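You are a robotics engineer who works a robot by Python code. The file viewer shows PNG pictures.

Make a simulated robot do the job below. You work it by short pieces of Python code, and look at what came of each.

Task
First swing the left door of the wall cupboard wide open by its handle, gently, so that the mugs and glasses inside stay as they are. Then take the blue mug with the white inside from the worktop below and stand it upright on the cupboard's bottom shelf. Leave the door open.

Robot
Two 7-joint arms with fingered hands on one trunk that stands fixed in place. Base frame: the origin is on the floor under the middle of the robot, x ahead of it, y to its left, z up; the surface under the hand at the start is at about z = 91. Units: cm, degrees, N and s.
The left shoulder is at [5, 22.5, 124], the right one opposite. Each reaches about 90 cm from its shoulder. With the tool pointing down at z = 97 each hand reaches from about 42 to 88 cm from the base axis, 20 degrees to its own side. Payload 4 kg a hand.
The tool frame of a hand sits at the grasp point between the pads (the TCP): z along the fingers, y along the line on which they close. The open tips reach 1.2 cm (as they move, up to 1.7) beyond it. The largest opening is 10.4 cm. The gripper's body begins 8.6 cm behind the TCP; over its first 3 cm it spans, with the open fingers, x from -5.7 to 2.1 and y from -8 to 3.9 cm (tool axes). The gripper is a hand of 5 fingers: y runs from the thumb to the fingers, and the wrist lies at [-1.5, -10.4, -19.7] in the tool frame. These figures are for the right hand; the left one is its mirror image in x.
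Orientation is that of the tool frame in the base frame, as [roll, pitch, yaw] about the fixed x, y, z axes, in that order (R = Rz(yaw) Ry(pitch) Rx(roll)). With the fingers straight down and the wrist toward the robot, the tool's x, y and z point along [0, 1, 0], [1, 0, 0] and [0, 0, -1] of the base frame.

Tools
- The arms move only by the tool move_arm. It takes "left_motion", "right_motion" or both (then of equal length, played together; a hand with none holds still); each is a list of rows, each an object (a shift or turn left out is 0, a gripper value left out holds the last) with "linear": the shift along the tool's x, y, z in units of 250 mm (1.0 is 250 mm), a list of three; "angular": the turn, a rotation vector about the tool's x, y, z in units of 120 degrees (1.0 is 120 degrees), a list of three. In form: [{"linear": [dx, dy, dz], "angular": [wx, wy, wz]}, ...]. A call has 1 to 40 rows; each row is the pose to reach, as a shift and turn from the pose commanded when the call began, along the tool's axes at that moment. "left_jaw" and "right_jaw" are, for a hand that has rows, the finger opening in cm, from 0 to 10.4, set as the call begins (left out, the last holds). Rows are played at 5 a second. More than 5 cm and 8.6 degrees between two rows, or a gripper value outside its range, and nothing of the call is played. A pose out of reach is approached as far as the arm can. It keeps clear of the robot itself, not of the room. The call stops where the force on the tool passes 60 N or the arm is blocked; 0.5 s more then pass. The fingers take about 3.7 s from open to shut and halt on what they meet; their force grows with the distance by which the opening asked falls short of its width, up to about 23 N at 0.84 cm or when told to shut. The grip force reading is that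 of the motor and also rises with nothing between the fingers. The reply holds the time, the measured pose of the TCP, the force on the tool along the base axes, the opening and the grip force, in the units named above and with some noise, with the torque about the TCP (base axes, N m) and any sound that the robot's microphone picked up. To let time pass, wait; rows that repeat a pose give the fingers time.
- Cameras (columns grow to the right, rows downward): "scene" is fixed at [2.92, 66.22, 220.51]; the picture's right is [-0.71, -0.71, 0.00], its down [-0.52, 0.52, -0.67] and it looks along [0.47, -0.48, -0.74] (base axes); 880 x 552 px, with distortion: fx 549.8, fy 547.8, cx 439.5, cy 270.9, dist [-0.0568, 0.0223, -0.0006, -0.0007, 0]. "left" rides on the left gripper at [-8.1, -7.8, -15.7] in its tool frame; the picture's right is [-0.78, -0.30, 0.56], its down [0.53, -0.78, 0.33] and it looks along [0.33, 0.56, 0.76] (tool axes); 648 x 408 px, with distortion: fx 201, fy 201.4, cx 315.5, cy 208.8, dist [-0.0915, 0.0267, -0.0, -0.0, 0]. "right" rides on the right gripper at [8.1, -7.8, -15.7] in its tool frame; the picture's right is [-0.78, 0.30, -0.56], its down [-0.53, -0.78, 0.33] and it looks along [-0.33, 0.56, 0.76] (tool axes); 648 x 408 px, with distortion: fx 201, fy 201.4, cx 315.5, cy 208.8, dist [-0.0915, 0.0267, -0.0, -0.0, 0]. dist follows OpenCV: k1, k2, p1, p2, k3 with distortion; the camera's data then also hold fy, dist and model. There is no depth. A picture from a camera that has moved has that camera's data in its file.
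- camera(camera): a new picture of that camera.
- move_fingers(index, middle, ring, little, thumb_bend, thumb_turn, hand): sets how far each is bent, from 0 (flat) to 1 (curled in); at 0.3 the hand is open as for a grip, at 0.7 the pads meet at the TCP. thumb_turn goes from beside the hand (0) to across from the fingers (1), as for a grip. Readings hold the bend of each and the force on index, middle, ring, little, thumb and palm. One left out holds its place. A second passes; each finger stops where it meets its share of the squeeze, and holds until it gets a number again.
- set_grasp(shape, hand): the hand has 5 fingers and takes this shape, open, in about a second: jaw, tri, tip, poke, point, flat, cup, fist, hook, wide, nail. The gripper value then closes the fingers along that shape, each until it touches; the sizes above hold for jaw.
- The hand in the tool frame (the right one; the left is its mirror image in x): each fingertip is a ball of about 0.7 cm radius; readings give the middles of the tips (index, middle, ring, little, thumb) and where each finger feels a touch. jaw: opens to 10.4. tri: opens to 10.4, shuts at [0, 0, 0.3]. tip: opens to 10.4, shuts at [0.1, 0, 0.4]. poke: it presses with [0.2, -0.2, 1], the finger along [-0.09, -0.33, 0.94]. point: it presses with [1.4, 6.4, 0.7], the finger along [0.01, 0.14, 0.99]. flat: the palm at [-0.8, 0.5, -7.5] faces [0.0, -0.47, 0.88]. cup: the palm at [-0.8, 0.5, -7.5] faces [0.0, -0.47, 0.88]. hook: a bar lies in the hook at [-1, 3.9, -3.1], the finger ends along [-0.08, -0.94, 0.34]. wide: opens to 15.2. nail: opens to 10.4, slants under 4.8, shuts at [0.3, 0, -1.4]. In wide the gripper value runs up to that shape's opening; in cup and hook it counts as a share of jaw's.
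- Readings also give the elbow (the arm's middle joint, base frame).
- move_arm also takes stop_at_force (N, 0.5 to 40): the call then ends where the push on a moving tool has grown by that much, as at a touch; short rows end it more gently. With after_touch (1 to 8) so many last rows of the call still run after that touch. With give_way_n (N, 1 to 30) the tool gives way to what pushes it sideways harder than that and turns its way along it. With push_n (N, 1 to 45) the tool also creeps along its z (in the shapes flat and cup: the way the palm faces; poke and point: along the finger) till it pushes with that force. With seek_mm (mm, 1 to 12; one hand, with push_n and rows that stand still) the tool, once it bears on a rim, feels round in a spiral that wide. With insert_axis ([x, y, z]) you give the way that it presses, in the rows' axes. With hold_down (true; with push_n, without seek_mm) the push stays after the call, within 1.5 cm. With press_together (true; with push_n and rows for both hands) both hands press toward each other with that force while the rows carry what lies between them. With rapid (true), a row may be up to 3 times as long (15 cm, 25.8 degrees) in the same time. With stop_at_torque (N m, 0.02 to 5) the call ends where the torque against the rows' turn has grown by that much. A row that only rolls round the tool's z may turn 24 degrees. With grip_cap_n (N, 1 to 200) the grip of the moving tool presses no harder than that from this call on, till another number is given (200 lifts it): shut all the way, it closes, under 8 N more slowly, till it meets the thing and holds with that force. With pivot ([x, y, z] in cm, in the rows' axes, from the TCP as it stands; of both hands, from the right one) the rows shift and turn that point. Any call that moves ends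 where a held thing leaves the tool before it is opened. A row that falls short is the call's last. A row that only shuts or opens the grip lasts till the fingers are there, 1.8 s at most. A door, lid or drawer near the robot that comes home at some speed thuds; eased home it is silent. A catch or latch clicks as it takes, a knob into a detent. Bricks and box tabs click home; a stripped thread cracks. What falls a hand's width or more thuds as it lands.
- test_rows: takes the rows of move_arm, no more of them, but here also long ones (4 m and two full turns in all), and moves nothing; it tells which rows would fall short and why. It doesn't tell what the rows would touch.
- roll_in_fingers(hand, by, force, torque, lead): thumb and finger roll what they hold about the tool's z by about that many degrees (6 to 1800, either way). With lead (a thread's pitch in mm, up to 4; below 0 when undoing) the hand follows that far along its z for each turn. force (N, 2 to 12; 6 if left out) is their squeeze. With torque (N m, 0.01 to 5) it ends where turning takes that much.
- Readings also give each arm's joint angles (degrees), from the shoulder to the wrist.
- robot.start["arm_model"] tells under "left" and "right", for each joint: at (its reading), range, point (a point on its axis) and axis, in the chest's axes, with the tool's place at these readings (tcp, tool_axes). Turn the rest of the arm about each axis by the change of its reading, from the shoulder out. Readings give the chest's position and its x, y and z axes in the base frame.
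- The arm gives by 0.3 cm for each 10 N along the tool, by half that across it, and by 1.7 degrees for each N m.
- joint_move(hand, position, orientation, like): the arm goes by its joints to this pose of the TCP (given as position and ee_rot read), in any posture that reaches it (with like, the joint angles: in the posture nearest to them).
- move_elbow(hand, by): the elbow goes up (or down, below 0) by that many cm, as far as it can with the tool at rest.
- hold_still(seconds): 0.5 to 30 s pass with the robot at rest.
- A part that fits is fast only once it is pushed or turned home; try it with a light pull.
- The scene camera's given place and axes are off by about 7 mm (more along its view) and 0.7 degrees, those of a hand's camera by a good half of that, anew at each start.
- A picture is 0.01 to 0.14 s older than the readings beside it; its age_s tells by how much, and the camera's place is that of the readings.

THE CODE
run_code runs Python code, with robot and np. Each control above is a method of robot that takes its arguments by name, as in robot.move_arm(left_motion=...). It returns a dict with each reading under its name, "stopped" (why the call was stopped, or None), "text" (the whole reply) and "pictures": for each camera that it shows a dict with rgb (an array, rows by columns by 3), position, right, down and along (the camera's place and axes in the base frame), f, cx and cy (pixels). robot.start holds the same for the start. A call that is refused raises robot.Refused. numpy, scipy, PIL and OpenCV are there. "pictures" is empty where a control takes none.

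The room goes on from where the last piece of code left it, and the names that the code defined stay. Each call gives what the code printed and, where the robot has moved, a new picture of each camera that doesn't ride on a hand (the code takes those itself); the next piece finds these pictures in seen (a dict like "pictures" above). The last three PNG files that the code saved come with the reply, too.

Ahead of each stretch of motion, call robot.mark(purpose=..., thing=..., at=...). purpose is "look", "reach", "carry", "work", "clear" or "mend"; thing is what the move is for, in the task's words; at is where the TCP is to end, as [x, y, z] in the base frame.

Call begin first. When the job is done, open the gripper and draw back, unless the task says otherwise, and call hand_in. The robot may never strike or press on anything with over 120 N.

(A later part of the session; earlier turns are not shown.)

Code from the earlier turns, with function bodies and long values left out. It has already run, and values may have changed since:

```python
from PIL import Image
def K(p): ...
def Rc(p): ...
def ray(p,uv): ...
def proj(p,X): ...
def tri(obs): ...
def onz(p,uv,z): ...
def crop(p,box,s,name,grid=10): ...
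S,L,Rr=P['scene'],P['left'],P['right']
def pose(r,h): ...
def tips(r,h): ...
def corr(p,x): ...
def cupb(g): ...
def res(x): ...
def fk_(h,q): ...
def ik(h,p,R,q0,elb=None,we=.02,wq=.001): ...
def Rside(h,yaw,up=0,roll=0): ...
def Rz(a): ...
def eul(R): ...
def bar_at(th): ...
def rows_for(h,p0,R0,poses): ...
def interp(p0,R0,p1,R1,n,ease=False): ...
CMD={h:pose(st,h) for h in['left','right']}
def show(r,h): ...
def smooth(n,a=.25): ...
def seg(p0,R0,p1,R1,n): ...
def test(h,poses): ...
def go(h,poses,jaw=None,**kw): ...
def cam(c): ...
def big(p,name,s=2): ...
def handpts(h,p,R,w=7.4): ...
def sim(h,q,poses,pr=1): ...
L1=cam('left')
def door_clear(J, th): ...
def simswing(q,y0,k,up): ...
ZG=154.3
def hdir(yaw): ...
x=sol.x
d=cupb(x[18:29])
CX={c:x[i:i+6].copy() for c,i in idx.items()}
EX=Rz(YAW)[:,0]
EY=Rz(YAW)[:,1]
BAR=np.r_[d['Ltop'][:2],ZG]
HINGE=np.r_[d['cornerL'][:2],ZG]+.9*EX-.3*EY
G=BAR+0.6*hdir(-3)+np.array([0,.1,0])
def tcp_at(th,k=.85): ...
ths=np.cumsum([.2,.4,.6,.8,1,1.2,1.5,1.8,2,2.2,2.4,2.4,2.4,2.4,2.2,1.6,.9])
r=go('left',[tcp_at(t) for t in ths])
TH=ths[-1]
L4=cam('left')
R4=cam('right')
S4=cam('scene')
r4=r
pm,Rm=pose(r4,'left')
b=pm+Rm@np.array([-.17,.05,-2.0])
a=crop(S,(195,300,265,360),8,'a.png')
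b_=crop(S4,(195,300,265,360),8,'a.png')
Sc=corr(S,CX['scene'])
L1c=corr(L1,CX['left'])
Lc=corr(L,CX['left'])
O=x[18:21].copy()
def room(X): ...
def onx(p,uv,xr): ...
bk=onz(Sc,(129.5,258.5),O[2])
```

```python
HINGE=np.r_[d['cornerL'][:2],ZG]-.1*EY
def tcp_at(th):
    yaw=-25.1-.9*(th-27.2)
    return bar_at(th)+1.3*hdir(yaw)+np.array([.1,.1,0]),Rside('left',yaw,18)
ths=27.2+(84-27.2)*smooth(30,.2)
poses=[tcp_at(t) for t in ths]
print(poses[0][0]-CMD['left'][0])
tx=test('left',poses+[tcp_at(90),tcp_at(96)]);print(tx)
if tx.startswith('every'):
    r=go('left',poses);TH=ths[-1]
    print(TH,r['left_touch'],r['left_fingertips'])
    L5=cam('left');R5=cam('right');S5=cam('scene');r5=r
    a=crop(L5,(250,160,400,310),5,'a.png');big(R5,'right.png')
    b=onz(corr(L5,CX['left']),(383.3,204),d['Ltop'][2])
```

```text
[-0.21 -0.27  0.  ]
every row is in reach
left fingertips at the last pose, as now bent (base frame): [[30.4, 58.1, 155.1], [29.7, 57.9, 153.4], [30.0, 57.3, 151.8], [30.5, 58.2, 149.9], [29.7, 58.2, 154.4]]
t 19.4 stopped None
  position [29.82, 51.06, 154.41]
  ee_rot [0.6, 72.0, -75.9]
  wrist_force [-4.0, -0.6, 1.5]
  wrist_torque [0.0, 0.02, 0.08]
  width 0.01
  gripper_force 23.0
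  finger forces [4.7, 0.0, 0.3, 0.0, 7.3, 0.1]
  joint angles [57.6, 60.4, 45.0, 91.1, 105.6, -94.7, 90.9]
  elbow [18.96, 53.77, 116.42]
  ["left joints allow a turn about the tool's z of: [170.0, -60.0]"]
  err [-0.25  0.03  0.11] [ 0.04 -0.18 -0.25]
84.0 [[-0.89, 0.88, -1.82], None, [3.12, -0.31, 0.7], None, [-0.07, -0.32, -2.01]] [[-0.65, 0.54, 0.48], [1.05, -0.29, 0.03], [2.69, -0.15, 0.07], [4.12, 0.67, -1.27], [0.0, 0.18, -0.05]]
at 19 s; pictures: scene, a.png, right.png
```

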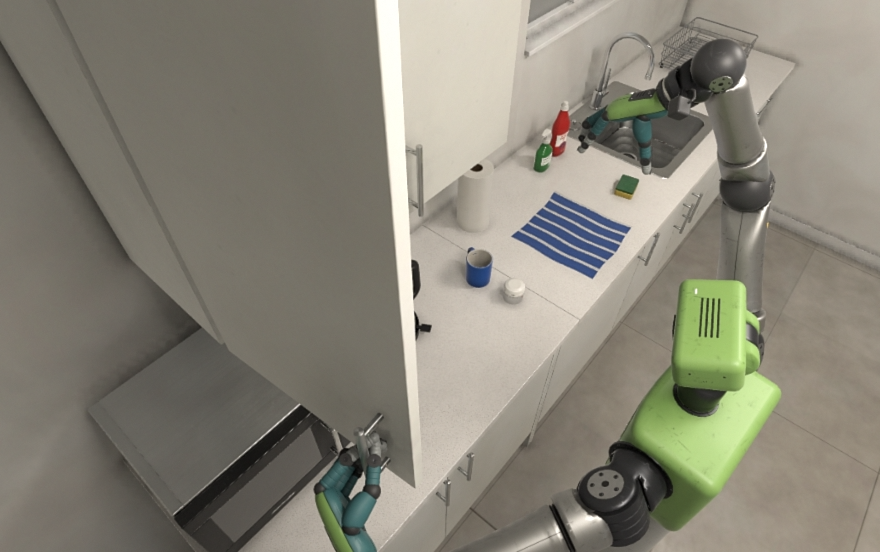

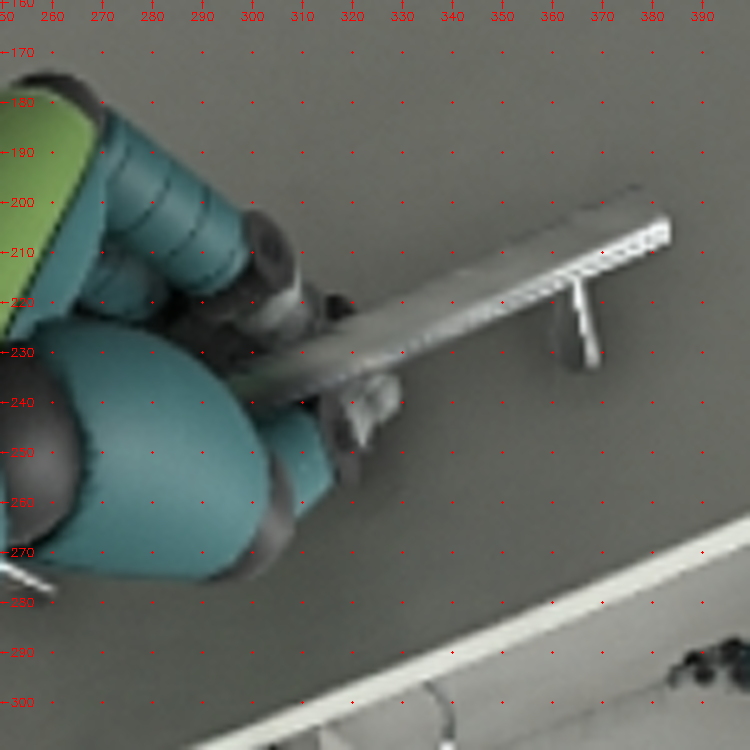

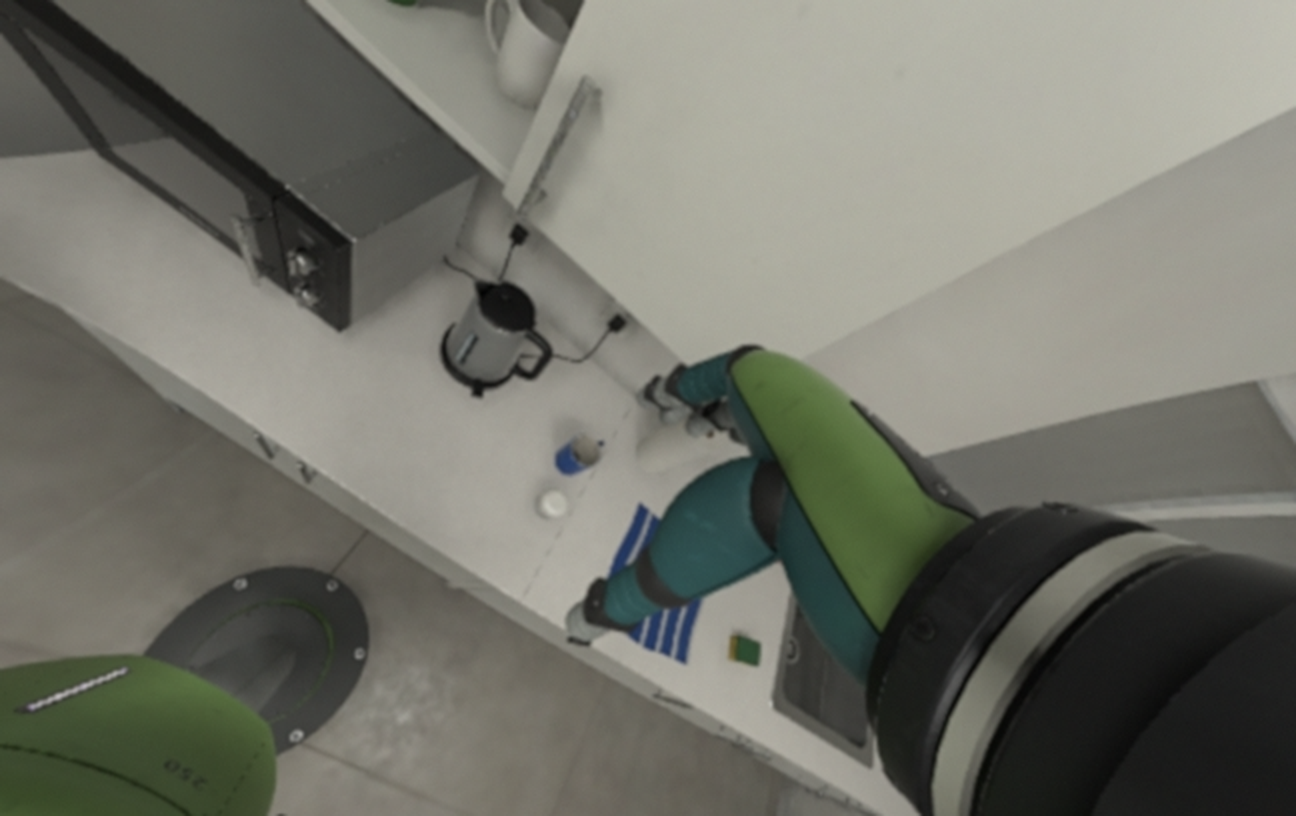

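```python
def tcp_at(th):
    yaw=-76.2-.72*(th-84)
    return bar_at(th)+1.3*hdir(yaw)+np.array([0.0,.1,0]),Rside('left',yaw,18)
ths=84+(97.5-84)*smooth(14,.2)
poses=[tcp_at(t) for t in ths]
pe,Re=poses[-1]
tx=test('left',poses+[(pe+np.array([-.5,5.5,-1]),Re)]);print(tx)
if tx.startswith('every'):
    r=go('left',poses,stop_at_force=8);TH=ths[-1]
    print(TH,r['left_touch'],r['left_fingertips'])
    L6=cam('left');S6=cam('scene');r6=r
    big(L6,'left.png');big(S6,'scene.png')
```

```text
every row is in reach
left fingertips at the last pose, as now bent (base frame): [[30.0, 64.5, 154.1], [29.2, 64.3, 152.4], [29.4, 63.8, 150.7], [30.1, 64.7, 148.9], [29.7, 64.7, 153.3]]
t 23.6 stopped None
  position [29.86, 59.13, 154.39]
  ee_rot [-0.4, 71.9, -86.0]
  wrist_force [-3.3, 0.4, 3.2]
  wrist_torque [0.11, 0.06, 0.04]
  width 0.01
  gripper_force 23.3
  finger forces [5.2, 0.1, 3.8, 0.0, 8.1, 0.0]
  joint angles [69.0, 68.7, 31.5, 62.8, 115.5, -102.3, 75.7]
  elbow [16.29, 55.63, 121.22]
  ["left joints allow a turn about the tool's z of: [140.0, -20.0]"]
  err [-0.22 -0.13  0.09] [-0.11  0.12  0.3 ]
97.5 [[-0.85, 0.82, -1.75], None, [3.14, -0.41, 0.69], None, [-0.14, -0.31, -2.0]] [[-0.69, 0.52, 0.41], [1.05, -0.29, 0.03], [2.71, -0.2, -0.09], [4.12, 0.67, -1.27], [0.0, 0.18, -0.05]]
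at 24 s; pictures: scene, left.png, scene.png
```

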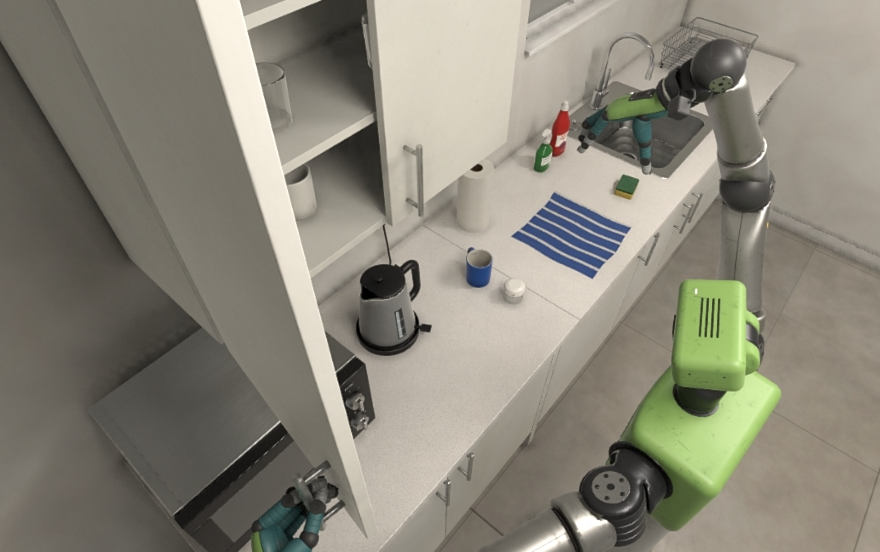

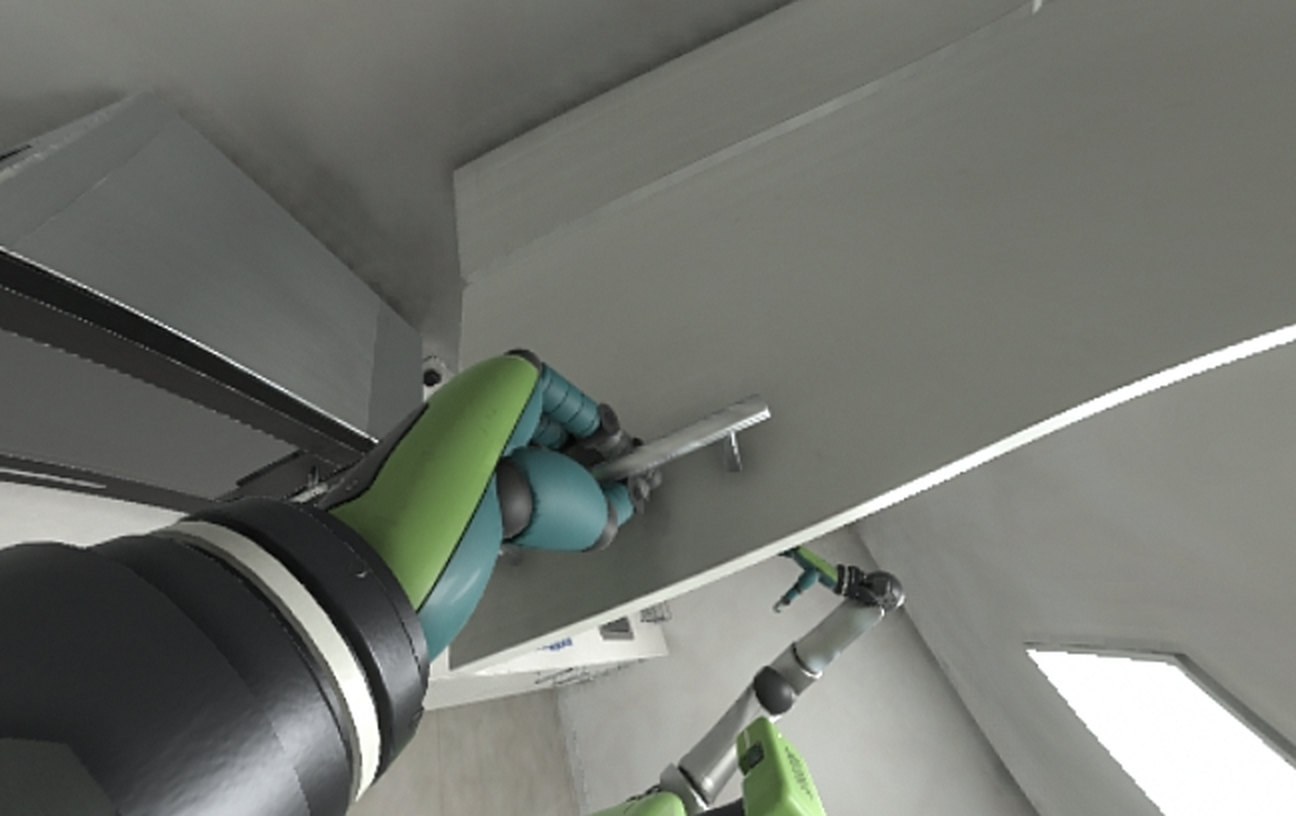

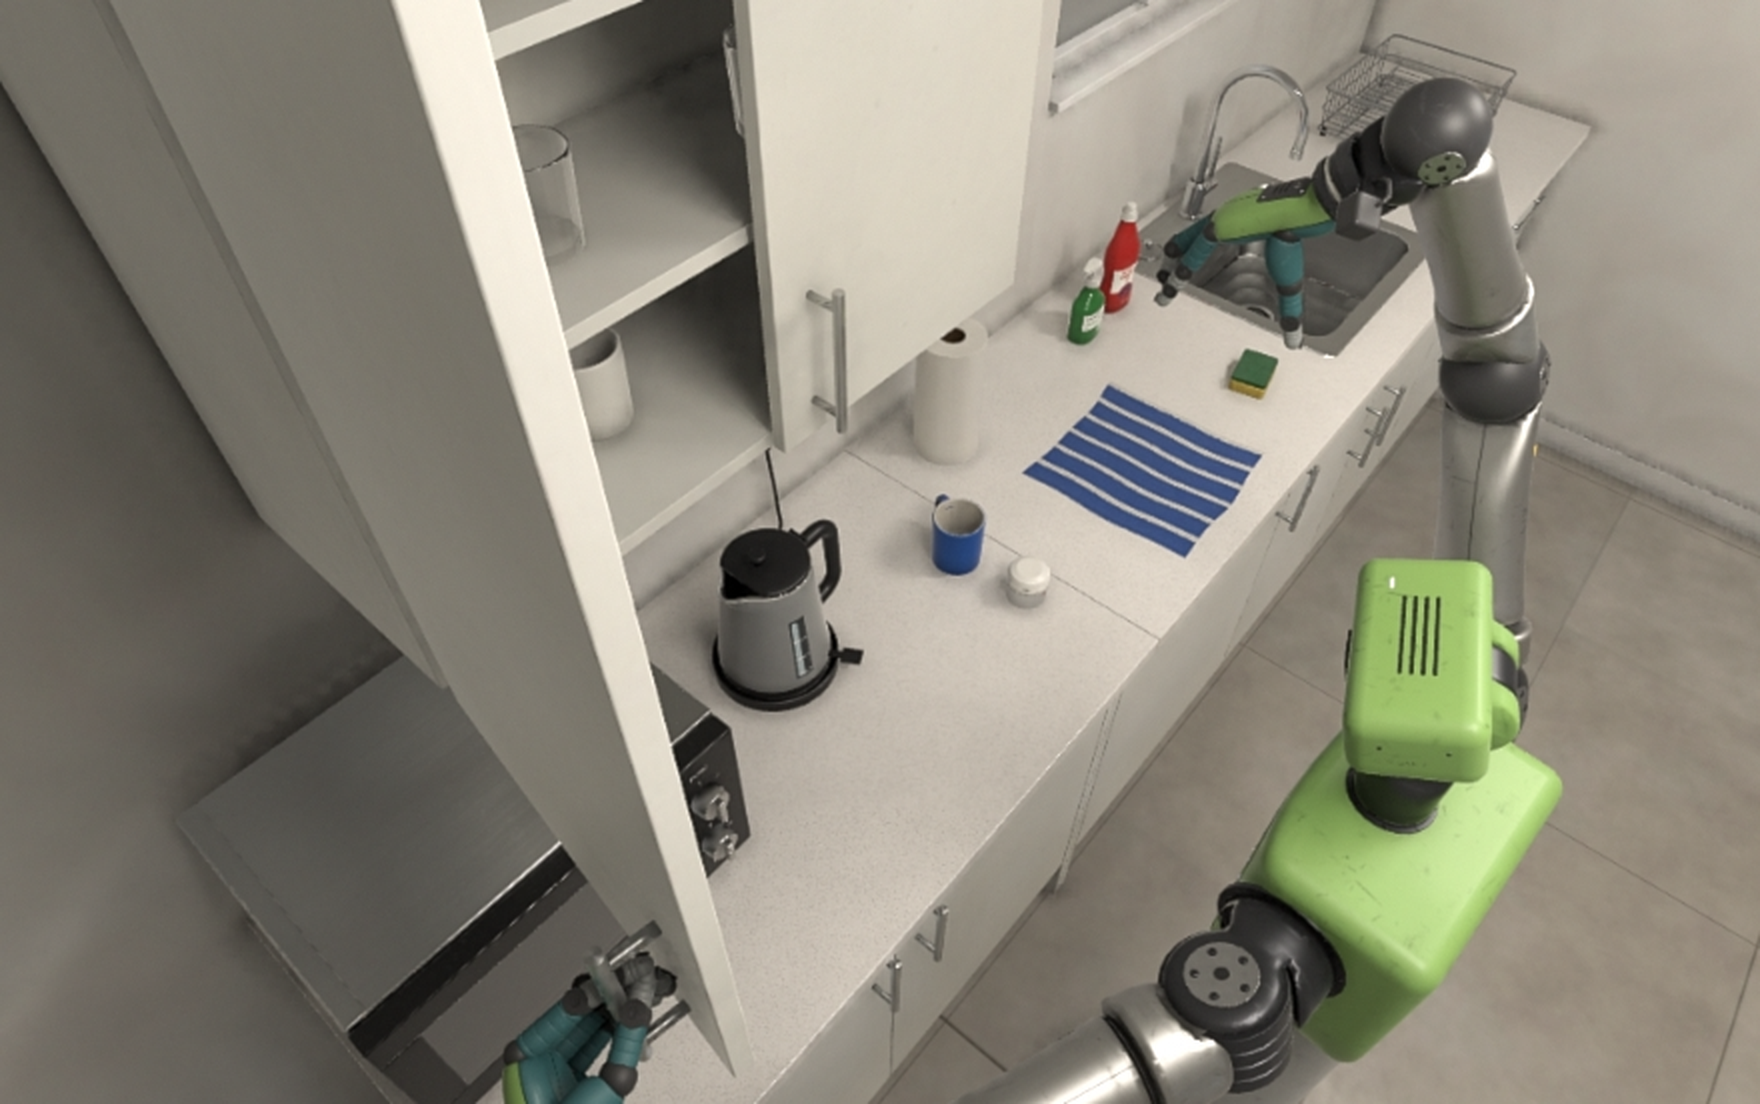

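```python
R6=cam('right')
crop(S6,(240,50,410,290),5,'a.png')
crop(R6,(140,0,310,120),7,'b.png')
S6c=corr(S6,CX['scene']);R6c=corr(R6,CX['right'])
for n,uv in[('shelf top edge',(312,271)),('shelf top edge',(384,217.5)),('shelf bot edge',(312,276))]: print(n,room(onx(S6c,uv,2.0)))
for n,uv in[('R shelf top',(187,23.5)),('R shelf top',(253,85)),('R shelf bot',(186,33))]: print(n,room(onx(R6c,uv,2.0)))
for xr in(2,3,4):print('mid shelf',room(onx(S6c,(283,165.5),xr)),room(onx(S6c,(373,113),xr)),room(onx(S6c,(285,174),xr)))
```

```text
shelf top edge [  2.    19.31 143.6 ]
shelf top edge [  2.     0.2  143.82]
shelf bot edge [  2.    19.57 142.41]
R shelf top [  2.    20.22 143.83]
R shelf top [  2.     1.21 143.82]
R shelf bot [  2.    20.36 141.6 ]
mid shelf [  2.    19.75 168.16] [  2.     0.46 168.17] [  2.    19.78 166.54]
mid shelf [  3.    19.17 167.33] [  3.    -0.44 167.34] [  3.    19.2  165.69]
mid shelf [  4.    18.59 166.5 ] [  4.    -1.33 166.51] [  4.    18.62 164.83]
at 24 s; pictures: a.png, b.png
```

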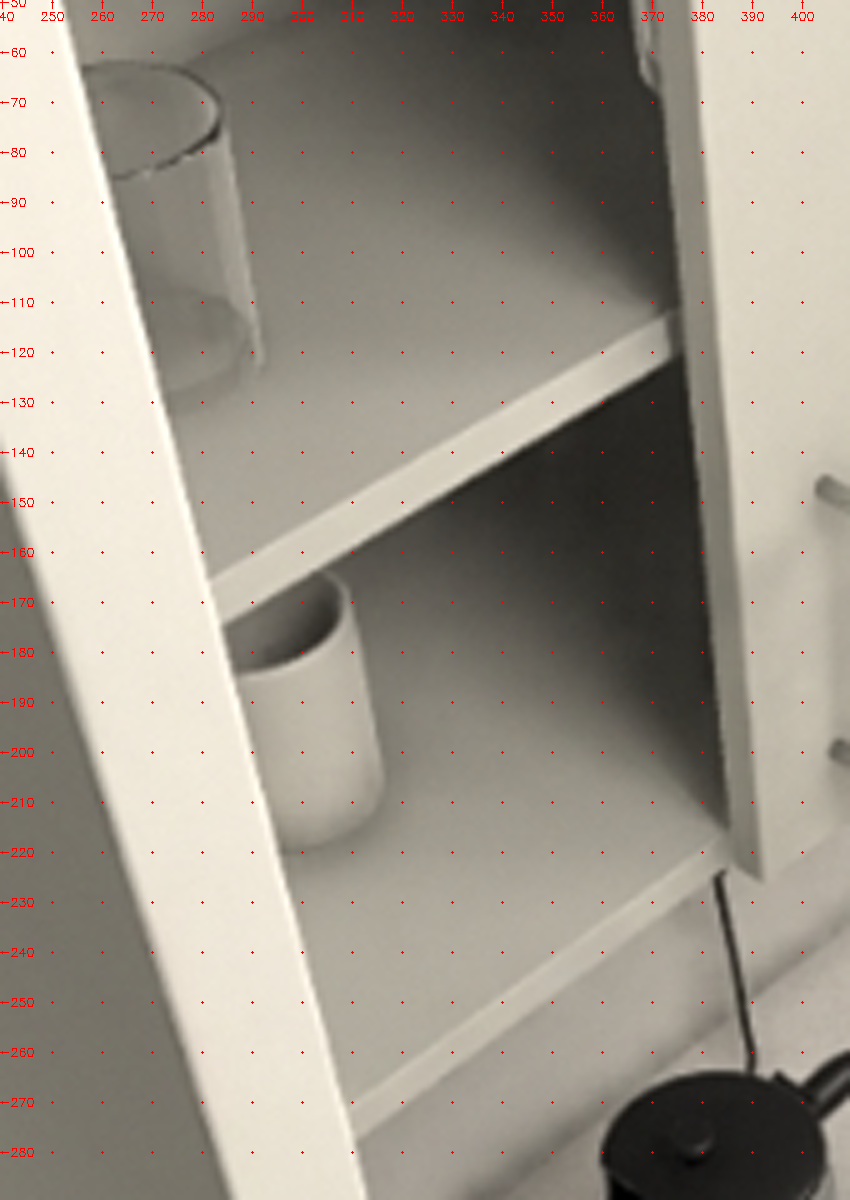

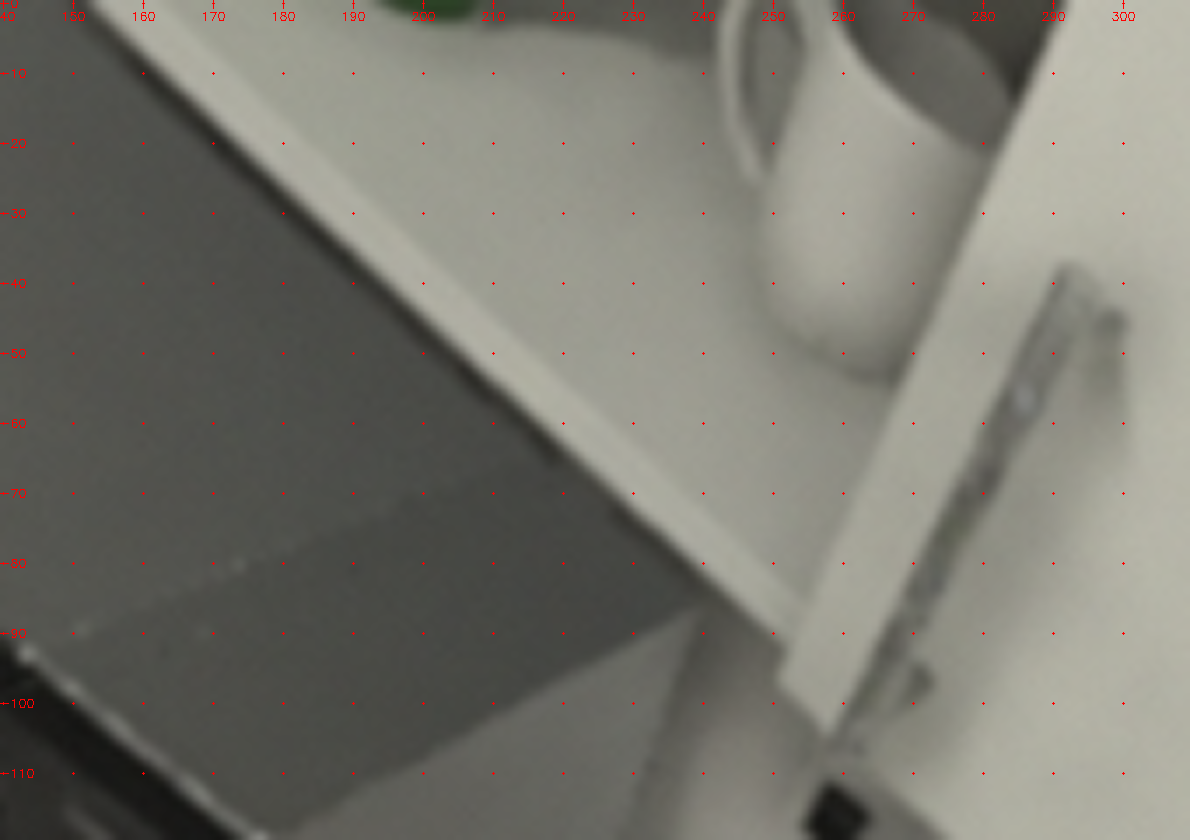

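```python
ZS=143.85
def circ(Pn):
    Pn=np.array(Pn)[:,:2];A=np.c_[2*Pn,np.ones(len(Pn))];s=np.linalg.lstsq(A,(Pn**2).sum(1),rcond=None)[0];return s[:2],np.sqrt(s[2]+s[:2]@s[:2])
W=[room(onz(S6c,uv,ZS+.3)) for uv in[(297,220.5),(305,219),(312,214.5),(316,208)]]+[room(onz(R6c,uv,ZS+.3)) for uv in[(248.5,42),(252,48),(258,52),(266,54.3)]]
print(np.array(W),circ(W))
print('green',[room(onz(R6c,uv,ZS+.3)) for uv in[(194,0),(202,3.2),(207,0)]])
crop(S6,(455,235,535,310),14,'a.png',5)
# blue mug fit
Lc=corr(L,CX['left']);Rc0=corr(Rr,CX['right'])
for z in(99,99.5,100,100.5,101):
    a=circ([onz(S6c,uv,z) for uv in[(466,258),(470,251.5),(479,248.6),(488,251.5),(492,258),(488,264.5),(479,267.3),(470,264.3)]])
    b=circ([onz(Lc,uv,z) for uv in[(505,130),(510,121.5),(524,117.8),(533,120),(537,126),(530,134.7),(518,137.6),(509,135.6)]])
    c=circ([onz(Rc0,uv,z) for uv in[(285.3,223),(287,229),(293,233.3),(299,231),(300.5,226),(290,215.7)]])
    print(z,a,b,c)
print('base',circ([onz(S6c,uv,91.3) for uv in[(466,279),(468,283),(472,285.7),(478,286.8),(484,285.3),(488,281.5),(489.5,278)]]),circ([onz(Lc,uv,91.3) for uv in[(501,146),(503,149.7),(508,152),(514,152.4),(521,150.8),(526,146.5)]]))
print('handle',[onz(S6c,(470.3,248.3),z) for z in(97,98,99)],[onz(Lc,(517.5,116.5),z) for z in(97,98,99)],[onz(Rc0,(300.3,221),z) for z in(97,98,99)])
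print('jar base',circ([onz(S6c,uv,91.2) for uv in[(503,297),(506,301),(513,303.2),(520,301),(523,297)]]))
print('roll base',circ([onz(S6c,uv,91.2) for uv in[(456,221),(461,228),(473,231.8),(484,228.5),(489,222)]]))
print('kettle base',circ([onz(S6c,uv,92) for uv in[(356.5,328),(365,347),(386,355),(408,346),(419,326)]]),'kettle handle',tri([(S6c,(415,264)),(Lc,(449,131)),(Rc0,(274,175))]),'switch',tri([(S6c,(426,328)),(Lc,(447,178)),(Rc0,(238.5,196))]))
print('counter edge',[room(onz(S6c,uv,91)) for uv in[(580,318),(382,548)]],onz(S6c,(580,318),91))
```

```text
[[ 14.4   12.54 144.15]
 [ 13.51  11.19 144.15]
 [ 13.48   9.38 144.15]
 [ 14.38   7.53 144.15]
 [ 13.79  11.66 144.15]
 [ 12.87   9.77 144.15]
 [ 13.5    8.17 144.15]
 [ 15.49   6.75 144.15]] (array([16.25,  9.87]), np.float64(3.1213839611162744))
green [array([  9.96,  25.38, 144.15]), array([ 11.44,  24.43, 144.15]), array([ 14.06,  25.19, 144.15])]
99 (array([ 75.31, -22.68]), np.float64(3.8631999102280155)) (array([ 75.52, -22.37]), np.float64(4.007003083919643)) (array([ 75.73, -21.84]), np.float64(4.134720078207132))
99.5 (array([ 75.02, -22.31]), np.float64(3.847175315414153)) (array([ 75.24, -22.11]), np.float64(3.981772543268458)) (array([ 75.43, -21.73]), np.float64(4.1085881284445))
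100 (array([ 74.72, -21.94]), np.float64(3.8311507206013844)) (array([ 74.95, -21.86]), np.float64(3.9565420026182787)) (array([ 75.13, -21.62]), np.float64(4.0824561786816))
100.5 (array([ 74.42, -21.57]), np.float64(3.815126125788889)) (array([ 74.67, -21.6 ]), np.float64(3.9313114619663474)) (array([ 74.83, -21.51]), np.float64(4.056324228920109))
101 (array([ 74.12, -21.2 ]), np.float64(3.7991015309765497)) (array([ 74.38, -21.34]), np.float64(3.906080921317171)) (array([ 74.53, -21.4 ]), np.float64(4.030192279156671))
base (array([ 74.49, -21.68]), np.float64(3.6537244330634304)) (array([ 74.52, -21.47]), np.float64(3.6846781402663358))
handle [array([ 81.17, -25.24,  97.  ]), array([ 80.54, -24.49,  98.  ]), array([ 79.9 , -23.75,  99.  ])] [array([ 81.38, -25.07,  97.  ]), array([ 80.76, -24.53,  98.  ]), array([ 80.13, -24.  ,  99.  ])] [array([ 81.09, -24.21,  97.  ]), array([ 80.44, -23.96,  98.  ]), array([ 79.79, -23.72,  99.  ])]
jar base (array([ 62.29, -24.15]), np.float64(3.105177228472158))
roll base (array([ 93.53, -40.  ]), np.float64(5.656502207375787))
kettle base (array([79.18, 11.16]), np.float64(8.874745829885994)) kettle handle (array([ 79.49,  -0.65, 110.3 ]), array([0.32, 0.42, 0.51])) switch (array([70.14,  4.49, 94.56]), array([0.11, 0.23, 0.12]))
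counter edge [array([-28.67, -45.01,  91.  ]), array([-28.94,  37.9 ,  91.  ])] [ 42.78 -31.68  91.  ]
at 24 s; pictures: a.png
```

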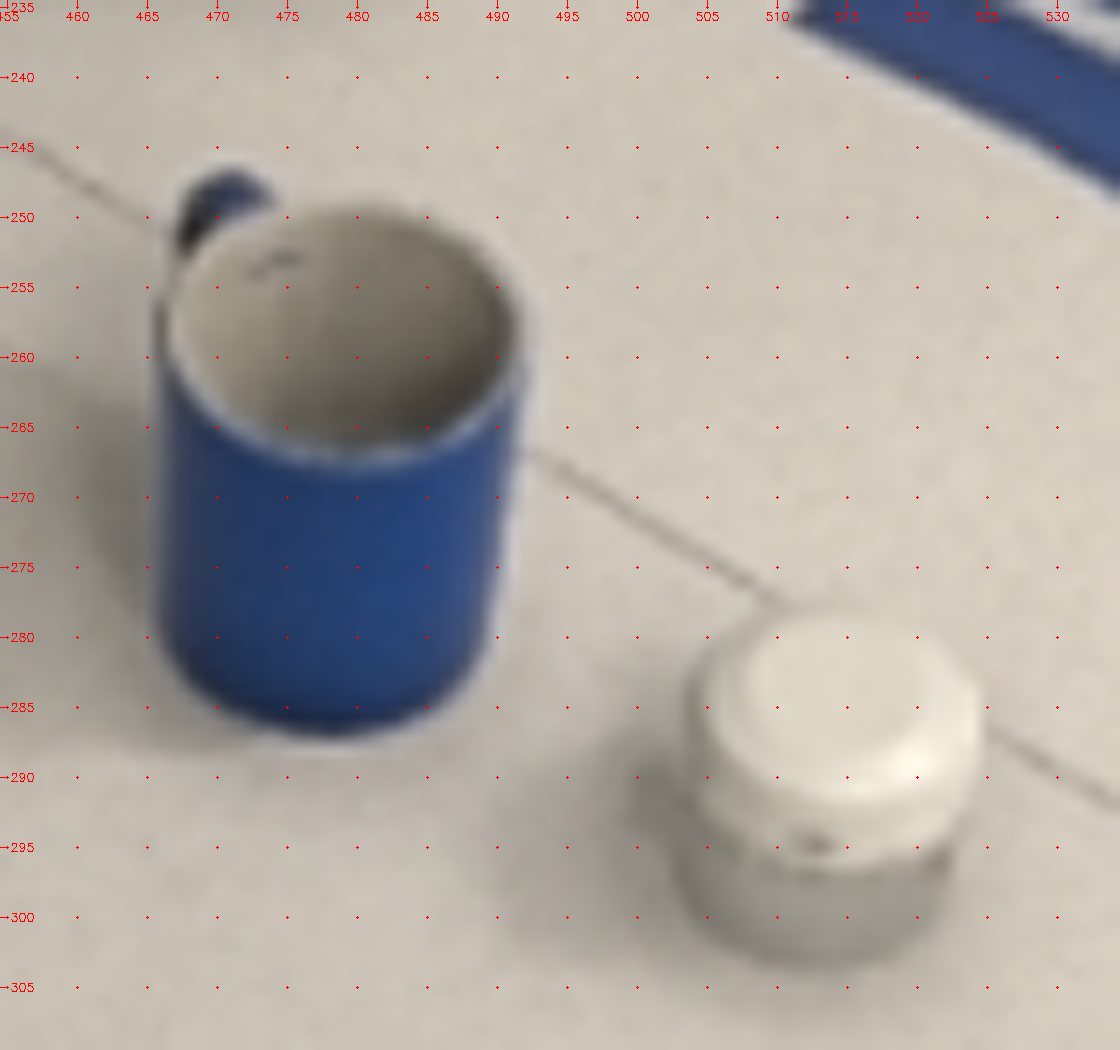

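```python
from scipy.interpolate import PchipInterpolator,CubicSpline
def path(vias,vmax=4.4,amax=7.5,acc=.9,v0=.5,v1=.5,h='left'):
    # vias: [x,y,z,yaw,up,roll]
    V=np.array([list(v)+[0]*(6-len(v)) for v in vias],float)
    wgt=np.array([1,1,1]+[vmax/amax]*3)
    u=np.r_[0,np.cumsum(np.linalg.norm(np.diff(V,axis=0)*wgt,axis=1))]
    f=PchipInterpolator(u,V);uu=np.linspace(0,u[-1],2000);D=np.diff(f(uu),axis=0)
    ds=np.maximum(np.linalg.norm(D[:,:3],axis=1),np.linalg.norm(D[:,3:],axis=1)*vmax/amax);s=np.r_[0,np.cumsum(ds)]
    sm=(s[1:]+s[:-1])/2
    v=np.minimum(vmax,np.minimum(np.sqrt(v0**2+2*acc*sm),np.sqrt(v1**2+2*acc*(s[-1]-sm))))
    t=np.r_[0,np.cumsum(ds/v)];n=int(np.ceil(t[-1]))
    Q=f(np.interp(np.linspace(0,t[-1],n+1)[1:],t,uu))
    return [(q[:3],Rside(h,*q[3:])) for q in Q]
# sphere model of the left hand (tool frame): x,y,z,r
def hs(w):
    y=w/2+.7
    A=[[-.6,y,.4,.9],[1.1,y,.4,.9],[2.8,y,0,.9],[4.3,y,-1.6,.9],[0,-y,.3,1.0],[0,-max(y-.3,3),-3,1.2],[0,-max(y-1,4),-6,1.5],[0,-4.5,-9,2.0]]
    for xx in(-1.2,1.5,4.6):
        A+=[[xx,max(y+.5,3),-2.5,1.1],[xx,3.5,-6.5,1.4],[xx,0,-8.8,1.5],[xx*.8,-4,-11,1.7]]
    A+=[[1.5,-7,-15,3.8],[1.5,-10.4,-19.7,4.3],[-8.1,-7.8,-15.7,2.0],[-8.6,-8.7,-17,2.8]]
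    return np.array(A,float)
def dbox(Pn,lo,hi): return np.linalg.norm(np.maximum(0,np.maximum(np.array(lo)-Pn,Pn-np.array(hi))),axis=1)
def dcyl(Pn,c,r,z0,z1): return np.hypot(np.maximum(0,np.linalg.norm(Pn[:,:2]-c,axis=1)-r),np.maximum(0,np.maximum(z0-Pn[:,2],Pn[:,2]-z1)))
DOOR=98.5
INS={'white':((16.8,9.9),3.9),'green':((12.2,27.8),3.8)}
def clear(Pn,rad):
    Q=np.array([room(p) for p in Pn]);u=Rz(-DOOR)@(-EY);n=Rz(-DOOR)@EX
    Dd=np.c_[(Pn-HINGE)@u,(Pn-HINGE)@n,Pn[:,2]]
    o={'door':dbox(Dd,[0,0,142.2],[39.8,2,220]),'bar':dbox(Dd,[34.4,-4.3,144.4],[35.7,0,161.4]),'rdoor':dbox(Q,[0,-40,142.2],[33,0,220]),'rbar':dbox(Q,[-4.3,-5.3,144.4],[0,-4,161.4]),
    'shelf':dbox(Q,[2,-40,142],[33,40,ZS]),'mid':dbox(Q,[2,-40,165],[33,40,168.3]),'side':dbox(Q,[2,38,142],[33,40,220]),'mw':dbox(Q,[-9,16.5,91],[33,70,118.5]),'top':dbox(Q,[-29,-200,0],[33,200,91]),
    'kettle':np.minimum(dcyl(Pn,(79.2,11.5),9,91,116),dbox(Pn,[77,-2,97],[82,5,114])),'switch':dcyl(Pn,(70.1,4.5),2,91,96),'timer':dcyl(Pn,(62.2,-24),3.2,91,96.8),'roll':dcyl(Pn,(93.5,-40),6,91,115)}
    for k,(c,r_) in INS.items(): o[k]=dcyl(Q,c,r_,ZS,ZS+11)
    return {k:(v-rad).min() for k,v in o.items()}
def check(poses,w,extra=None,lim=8):
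    m={}
    for i,(p,R) in enumerate(poses):
        H=hs(w(i) if callable(w) else w)
        if extra is not None:H=extra
        for k,v in clear(p+H[:,:3]@R.T,H[:,3]).items():
            if v<m.get(k,(99,))[0]:m[k]=(round(float(v),1),i)
    print({k:v for k,v in m.items() if v[0]<lim})
MUG=np.array([74.55,-21.55,97.7]);GY,GU=-52,-15
GR=MUG+.5*hdir(GY);RM=Rside('left',GY,GU)
PG=GR-10*hdir(GY)+np.array([0,0,4.5])
pc=CMD['left'][0];yc=-76.2-.72*13.5
p1=pc-.8*hdir(yc)
vias=[[*p1,yc,18],[*(pc-4.6*hdir(yc)+[0,0,-.3]),yc+1,18],[29.3,67,148,yc+12,17],[29.5,66,138,-62,13],[34,54,130,-54,5],[43,33,123,-52,-5],[55,8,112,-52,-12],[*PG,GY,GU]]
tr=path(vias);print(len(tr))
check(tr,lambda i:min(10.4,4+.56*(i+1)))
ap=seg(PG,RM,GR,RM,8);check(ap,10.4)
print(test('left',[(p1,CMD['left'][1])]+tr+[(GR,RM)]))
sim('left',r6['left_joint angles'],tr+[(GR,RM)],3);
```

```text
31
{'door': (1.9, 0), 'bar': (1.3, 0), 'mw': (5.8, 17), 'top': (6.3, 30), 'kettle': (6.3, 28), 'switch': (5.6, 26), 'timer': (5.2, 30)}
{'top': (1.8, 7), 'kettle': (6.6, 0), 'timer': (2.4, 5)}
left hand would fall short: row 18, 19, 20, 21 (row 18: joint 4 at its end (1 is at the shoulder); short by 0.9 cm and 0.0 degrees; another posture of the arm reaches the last pose)
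left fingertips at the last pose, as now bent (base frame): [[75.4, -22.2, 98.2], [74.3, -22.1, 96.7], [74.0, -21.5, 95.1], [73.7, -19.8, 93.9], [74.8, -21.9, 97.7]]
0 [ 29.96  60.99 154.28] [  74.   71.   26.   56.  116. -104.   72.] 0.01 el [ 16.  56. 123.] wr [ 18.  78. 147.]
3 [ 29.35  66.72 149.9 ] [  70.   72.   36.   50.  105. -108.   63.] 0.03 el [ 14.  56. 122.] wr [ 15.  82. 143.]
6 [ 29.61  65.63 137.08] [  46.   54.   73.   78.   85. -114.   60.] 0.0 el [ 19.  52. 111.] wr [ 11.  77. 131.]
9 [ 33.52  55.22 130.56] [  39.   35.   75.  108.   80. -114.   63.] 0.0 el [ 23.  44. 103.] wr [ 14.  65. 127.]
12 [ 38.23  43.8  126.39] [  35.   19.   67.  128.   72. -110.   64.] 0.0 el [24. 36. 98.] wr [ 18.  53. 125.]
15 [ 43.3   32.34 122.75] [  29.    3.   51.  142.   55. -103.   62.] 0.0 el [23. 26. 94.] wr [ 23.  41. 123.]
18 [ 48.36  21.26 118.05] [ 19. -14.  27. 144.  32. -88.  54.] 0.18 el [18. 15. 92.] wr [ 28.  30. 120.]
21 [ 53.7   10.43 113.09] [  9. -23.   5. 135.  11. -68.  53.] 0.01 el [12.  9. 92.] wr [ 33.  19. 116.]
24 [ 59.69  -0.18 108.38] [ 10. -23. -10. 117.  -5. -51.  65.] 0.0 el [12.  9. 93.] wr [ 39.   9. 111.]
27 [ 65.82  -9.84 104.09] [ 18. -23. -17.  93. -21. -39.  85.] 0.01 el [17.  8. 94.] wr [ 46.  -1. 108.]
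30 [ 68.7  -14.06 102.2 ] [ 25. -23. -20.  80. -30. -35.  98.] 0.0 el [20.  8. 96.] wr [ 49.  -5. 106.]
31 [ 74.86 -21.94  97.7 ] [ 46. -23. -35.  41. -52. -28. 146.] 0.09 el [ 29.   8. 103.] wr [ 55. -13. 101.]
at 24 s; pictures: scene
```

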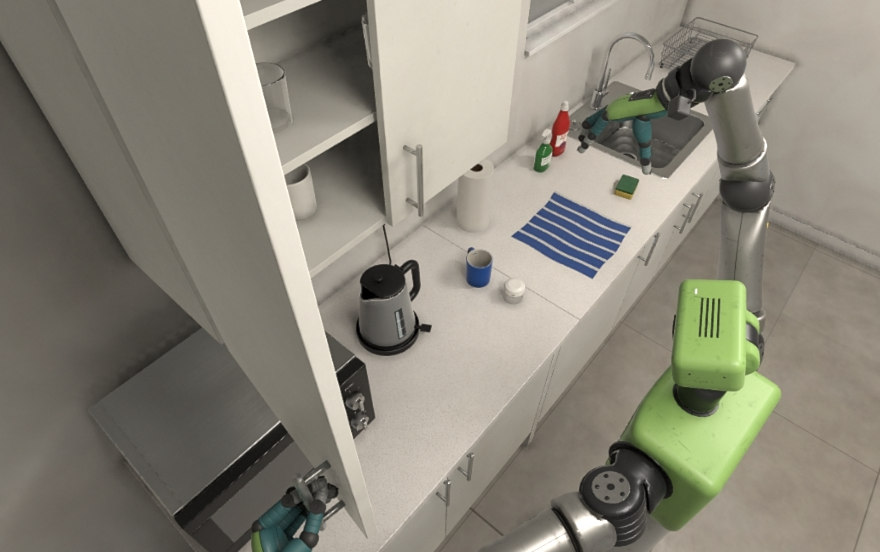

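```python
vias=[[*p1,yc,18],[*(pc-4.6*hdir(yc)+[0,0,-.3]),yc+1,18],[29.8,66.5,148,yc+12,17],[32,64.5,138,-62,13],[40,54,130.5,-54,5],[51.5,33,127,-53,-5],[60,8,115,-52,-12],[*PG,GY,GU]]
tr=path(vias);print(len(tr))
check(tr,lambda i:min(10.4,4+.56*(i+1)),lim=10)
check(tr[4:],lambda i:min(10.4,4+.56*(i+5)),lim=10)
print(test('left',[(p1,CMD['left'][1])]+tr+[(GR,RM)]))
sim('left',r6['left_joint angles'],tr+[(GR,RM)],3);
```

```text
31
{'door': (1.9, 0), 'bar': (1.3, 0), 'mw': (0.5, 17), 'top': (6.3, 30), 'kettle': (3.5, 23), 'switch': (6.3, 26), 'timer': (5.2, 30)}
{'door': (2.1, 7), 'bar': (3.2, 1), 'mw': (0.5, 13), 'top': (6.3, 26), 'kettle': (3.5, 19), 'switch': (6.3, 22), 'timer': (5.2, 26)}
every row is in reach
left fingertips at the last pose, as now bent (base frame): [[75.4, -22.2, 98.2], [74.3, -22.1, 96.7], [74.0, -21.5, 95.1], [73.7, -19.8, 93.9], [74.8, -21.9, 97.7]]
0 [ 29.95  60.98 154.28] [  74.   71.   26.   56.  116. -104.   72.] 0.01 el [ 16.  56. 123.] wr [ 18.  78. 147.]
3 [ 29.78  66.3  149.78] [  68.   71.   38.   51.  105. -107.   63.] 0.03 el [ 15.  56. 122.] wr [ 15.  82. 142.]
6 [ 32.22  64.28 137.54] [  46.   52.   70.   80.   86. -110.   61.] 0.0 el [ 20.  51. 110.] wr [ 14.  76. 132.]
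9 [ 38.95  55.55 131.05] [  39.   34.   67.  104.   77. -105.   60.] 0.0 el [ 23.  44. 103.] wr [ 19.  65. 128.]
12 [ 45.65  44.72 128.8 ] [ 36.  22.  54. 119.  66. -99.  63.] 0.0 el [25. 37. 99.] wr [ 26.  54. 127.]
15 [ 51.39  33.25 127.06] [ 35.  12.  37. 128.  50. -92.  67.] 0.0 el [26. 31. 97.] wr [ 31.  43. 127.]
18 [ 55.5   21.85 122.58] [ 29.   0.  18. 132.  30. -83.  67.] 0.0 el [23. 23. 94.] wr [ 35.  31. 124.]
21 [ 58.98  10.91 116.58] [ 21. -11.   1. 127.  10. -69.  67.] 0.0 el [19. 16. 93.] wr [ 39.  20. 119.]
24 [ 62.98   0.09 110.68] [ 17. -20.  -9. 112.  -5. -53.  69.] 0.0 el [17. 10. 93.] wr [ 43.   9. 114.]
27 [ 66.91  -9.76 104.88] [ 21. -23. -17.  92. -20. -40.  85.] 0.01 el [18.  8. 95.] wr [ 47.  -1. 108.]
30 [ 68.7  -14.06 102.2 ] [ 25. -23. -20.  80. -30. -35.  98.] 0.0 el [20.  8. 96.] wr [ 49.  -5. 106.]
31 [ 74.86 -21.94  97.7 ] [ 46. -23. -35.  41. -52. -28. 146.] 0.09 el [ 29.   8. 103.] wr [ 55. -13. 101.]
at 24 s; pictures: scene
```

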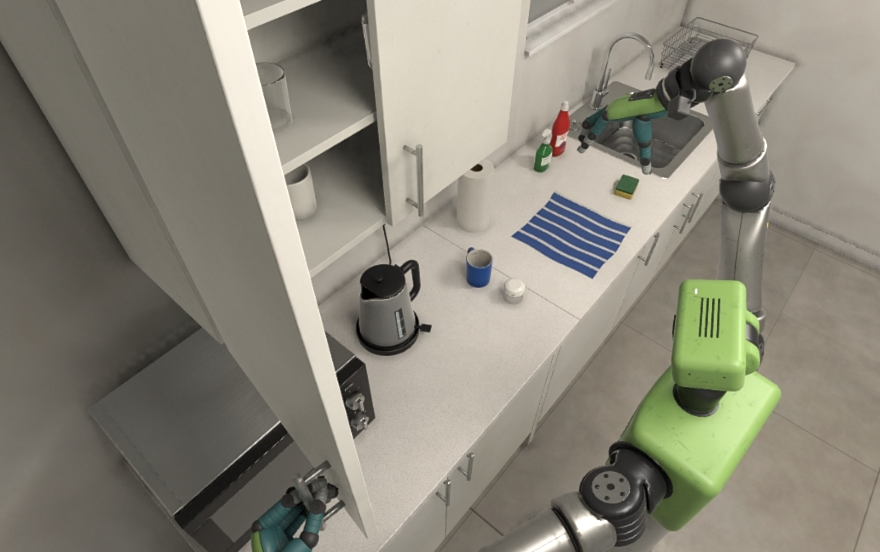

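```python
vias=[[*p1,yc,18],[*(pc-5*hdir(yc)+[0,0,-.3]),yc+1,18],[29.6,67,148,yc+10,18],[31,65.5,137,-64,16],[37,54,128.5,-58,10],[46,33,126,-60,-2],[52,15,122,-58,-9],[59,1,114,-54,-13],[*PG,GY,GU]]
tr=path(vias);print(len(tr))
check(tr[4:],lambda i:min(10.4,4+.56*(i+5)),lim=10)
print(test('left',[(p1,CMD['left'][1])]+tr+[(GR,RM)]))
sim('left',r6['left_joint angles'],tr+[(GR,RM)],3);
```

```text
32
{'door': (5.2, 8), 'bar': (4.0, 1), 'mw': (4.2, 14), 'top': (6.3, 27), 'kettle': (6.4, 25), 'switch': (7.3, 24), 'timer': (5.2, 27)}
every row is in reach
left fingertips at the last pose, as now bent (base frame): [[75.4, -22.2, 98.2], [74.3, -22.1, 96.7], [74.0, -21.5, 95.1], [73.7, -19.8, 93.9], [74.8, -21.9, 97.7]]
0 [ 29.96  60.97 154.29] [  74.   71.   26.   56.  116. -104.   72.] 0.01 el [ 16.  56. 123.] wr [ 18.  78. 147.]
3 [ 29.61  66.64 150.35] [  73.   73.   31.   47.  108. -108.   62.] 0.03 el [ 14.  56. 123.] wr [ 16.  83. 143.]
6 [ 30.8   65.73 137.84] [  47.   54.   71.   74.   88. -112.   61.] 0.0 el [ 19.  52. 112.] wr [ 13.  78. 131.]
9 [ 35.33  57.43 129.75] [  40.   34.   75.   99.   82. -110.   60.] 0.0 el [ 23.  44. 103.] wr [ 17.  68. 124.]
12 [ 40.64  46.09 127.32] [  37.   20.   66.  118.   76. -107.   61.] 0.0 el [25. 36. 99.] wr [ 22.  57. 124.]
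15 [ 45.51  34.29 126.19] [  35.    9.   50.  131.   63. -103.   63.] 0.0 el [26. 30. 97.] wr [ 27.  46. 125.]
18 [ 49.46  22.3  124.  ] [ 30.  -3.  28. 139.  42. -95.  64.] 0.0 el [24. 22. 95.] wr [ 30.  34. 125.]
21 [ 53.8   10.89 120.24] [ 23. -14.   5. 136.  16. -82.  63.] 0.0 el [20. 14. 93.] wr [ 34.  22. 122.]
24 [ 59.01   0.99 113.99] [ 16. -22.  -9. 122.  -3. -62.  65.] 0.0 el [16.  9. 94.] wr [ 39.  11. 117.]
27 [ 64.62  -8.22 107.25] [ 18. -23. -17. 100. -17. -45.  80.] 0.01 el [17.  8. 94.] wr [ 44.   1. 111.]
30 [ 68.27 -13.47 102.74] [ 24. -23. -20.  82. -28. -36.  96.] 0.0 el [20.  8. 96.] wr [ 48.  -5. 106.]
32 [ 74.86 -21.94  97.7 ] [ 46. -23. -35.  41. -52. -28. 146.] 0.09 el [ 29.   8. 103.] wr [ 55. -13. 101.]
at 24 s; pictures: scene
```

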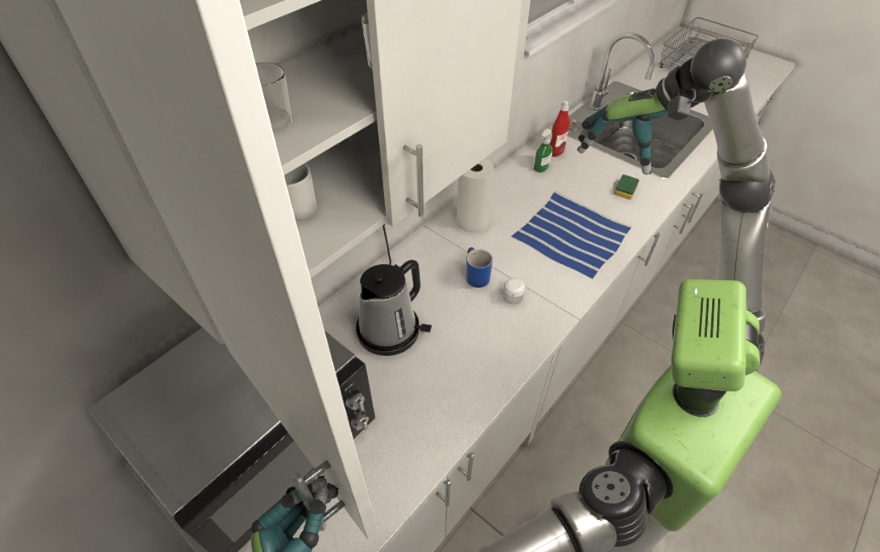

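```python
robot.mark(purpose='clear',thing='handle of the left cupboard door',at=[float(v) for v in p1])
Rcur=CMD['left'][1]
r=go('left',[(pc+(p1-pc)*s,Rcur) for s in(0,.15,.4,.65,.85,1)],jaw=4.2)
print(r['left_touch'],r['left_fingertips'])
L7=cam('left');crop(L7,(250,160,400,310),5,'a.png');
```

```text
t 27.1 stopped None
  position [30.02, 60.04, 154.32]
  ee_rot [-0.5, 72.0, -86.2]
  wrist_force [0.2, -0.2, 0.0]
  wrist_torque [0.0, 0.03, 0.05]
  width 4.21
  gripper_force 0.1
  finger forces [0.1, 0.0, 0.0, 0.0, 0.0, 0.0]
  joint angles [70.9, 69.6, 29.3, 60.0, 115.8, -102.8, 74.0]
  elbow [16.21, 55.82, 121.98]
  ["left joints allow a turn about the tool's z of: [140.0, -20.0]"]
  err [-0.   -0.02  0.02] [-0.01  0.15  0.2 ]
Traceback (most recent call last):
  File "code28", line 5, in <module>
    print(r['left_touch'],r['left_fingertips'])
          ~^^^^^^^^^^^^^^
KeyError: 'left_touch'
at 27 s; pictures: scene
```

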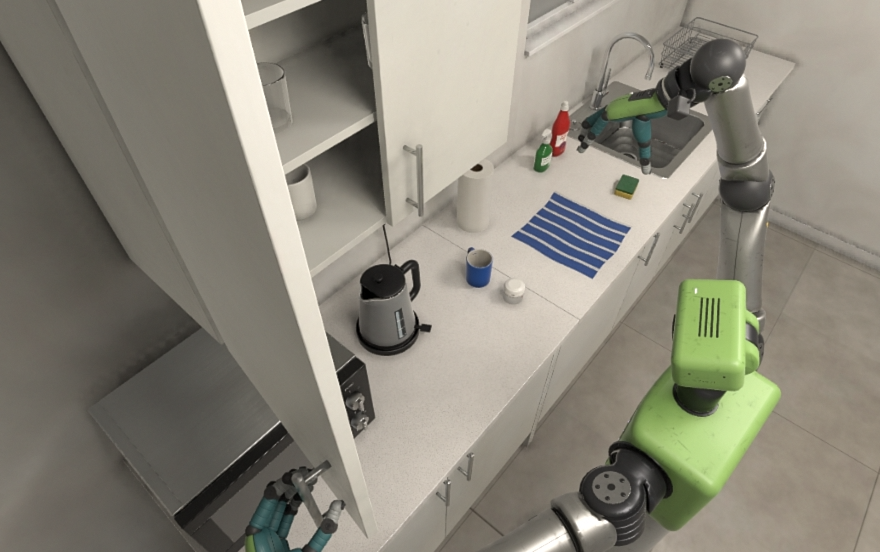

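```python
robot.mark(purpose='reach',thing='blue mug with the white inside',at=[float(v) for v in GR])
r=go('left',tr,jaw=10.4);r8=r
L8=cam('left');R8=cam('right');S8=cam('scene')
big(L8,'left.png');crop(R8,(200,160,340,290),6,'b.png');crop(S8,(400,220,560,380),5,'c.png');
```

```text
t 33.9 stopped None
  position [68.55, -14.23, 102.02]
  ee_rot [180.0, 75.0, 128.0]
  wrist_force [0.2, 0.2, 1.8]
  wrist_torque [0.02, 0.01, 0.01]
  width 9.72
  gripper_force 0.1
  finger forces [0.0, 0.1, 0.0, 0.0, 0.1, 0.1]
  joint angles [40.6, -1.2, -52.3, 80.3, -25.9, -49.0, 136.9]
  elbow [28.72, 19.93, 97.99]
  ["left joints allow a turn about the tool's z of: [70.0, -60.0]"]
  err [-0.15 -0.17 -0.18] [-0. -0.  0.]
at 34 s; pictures: scene, left.png, b.png, c.png
```

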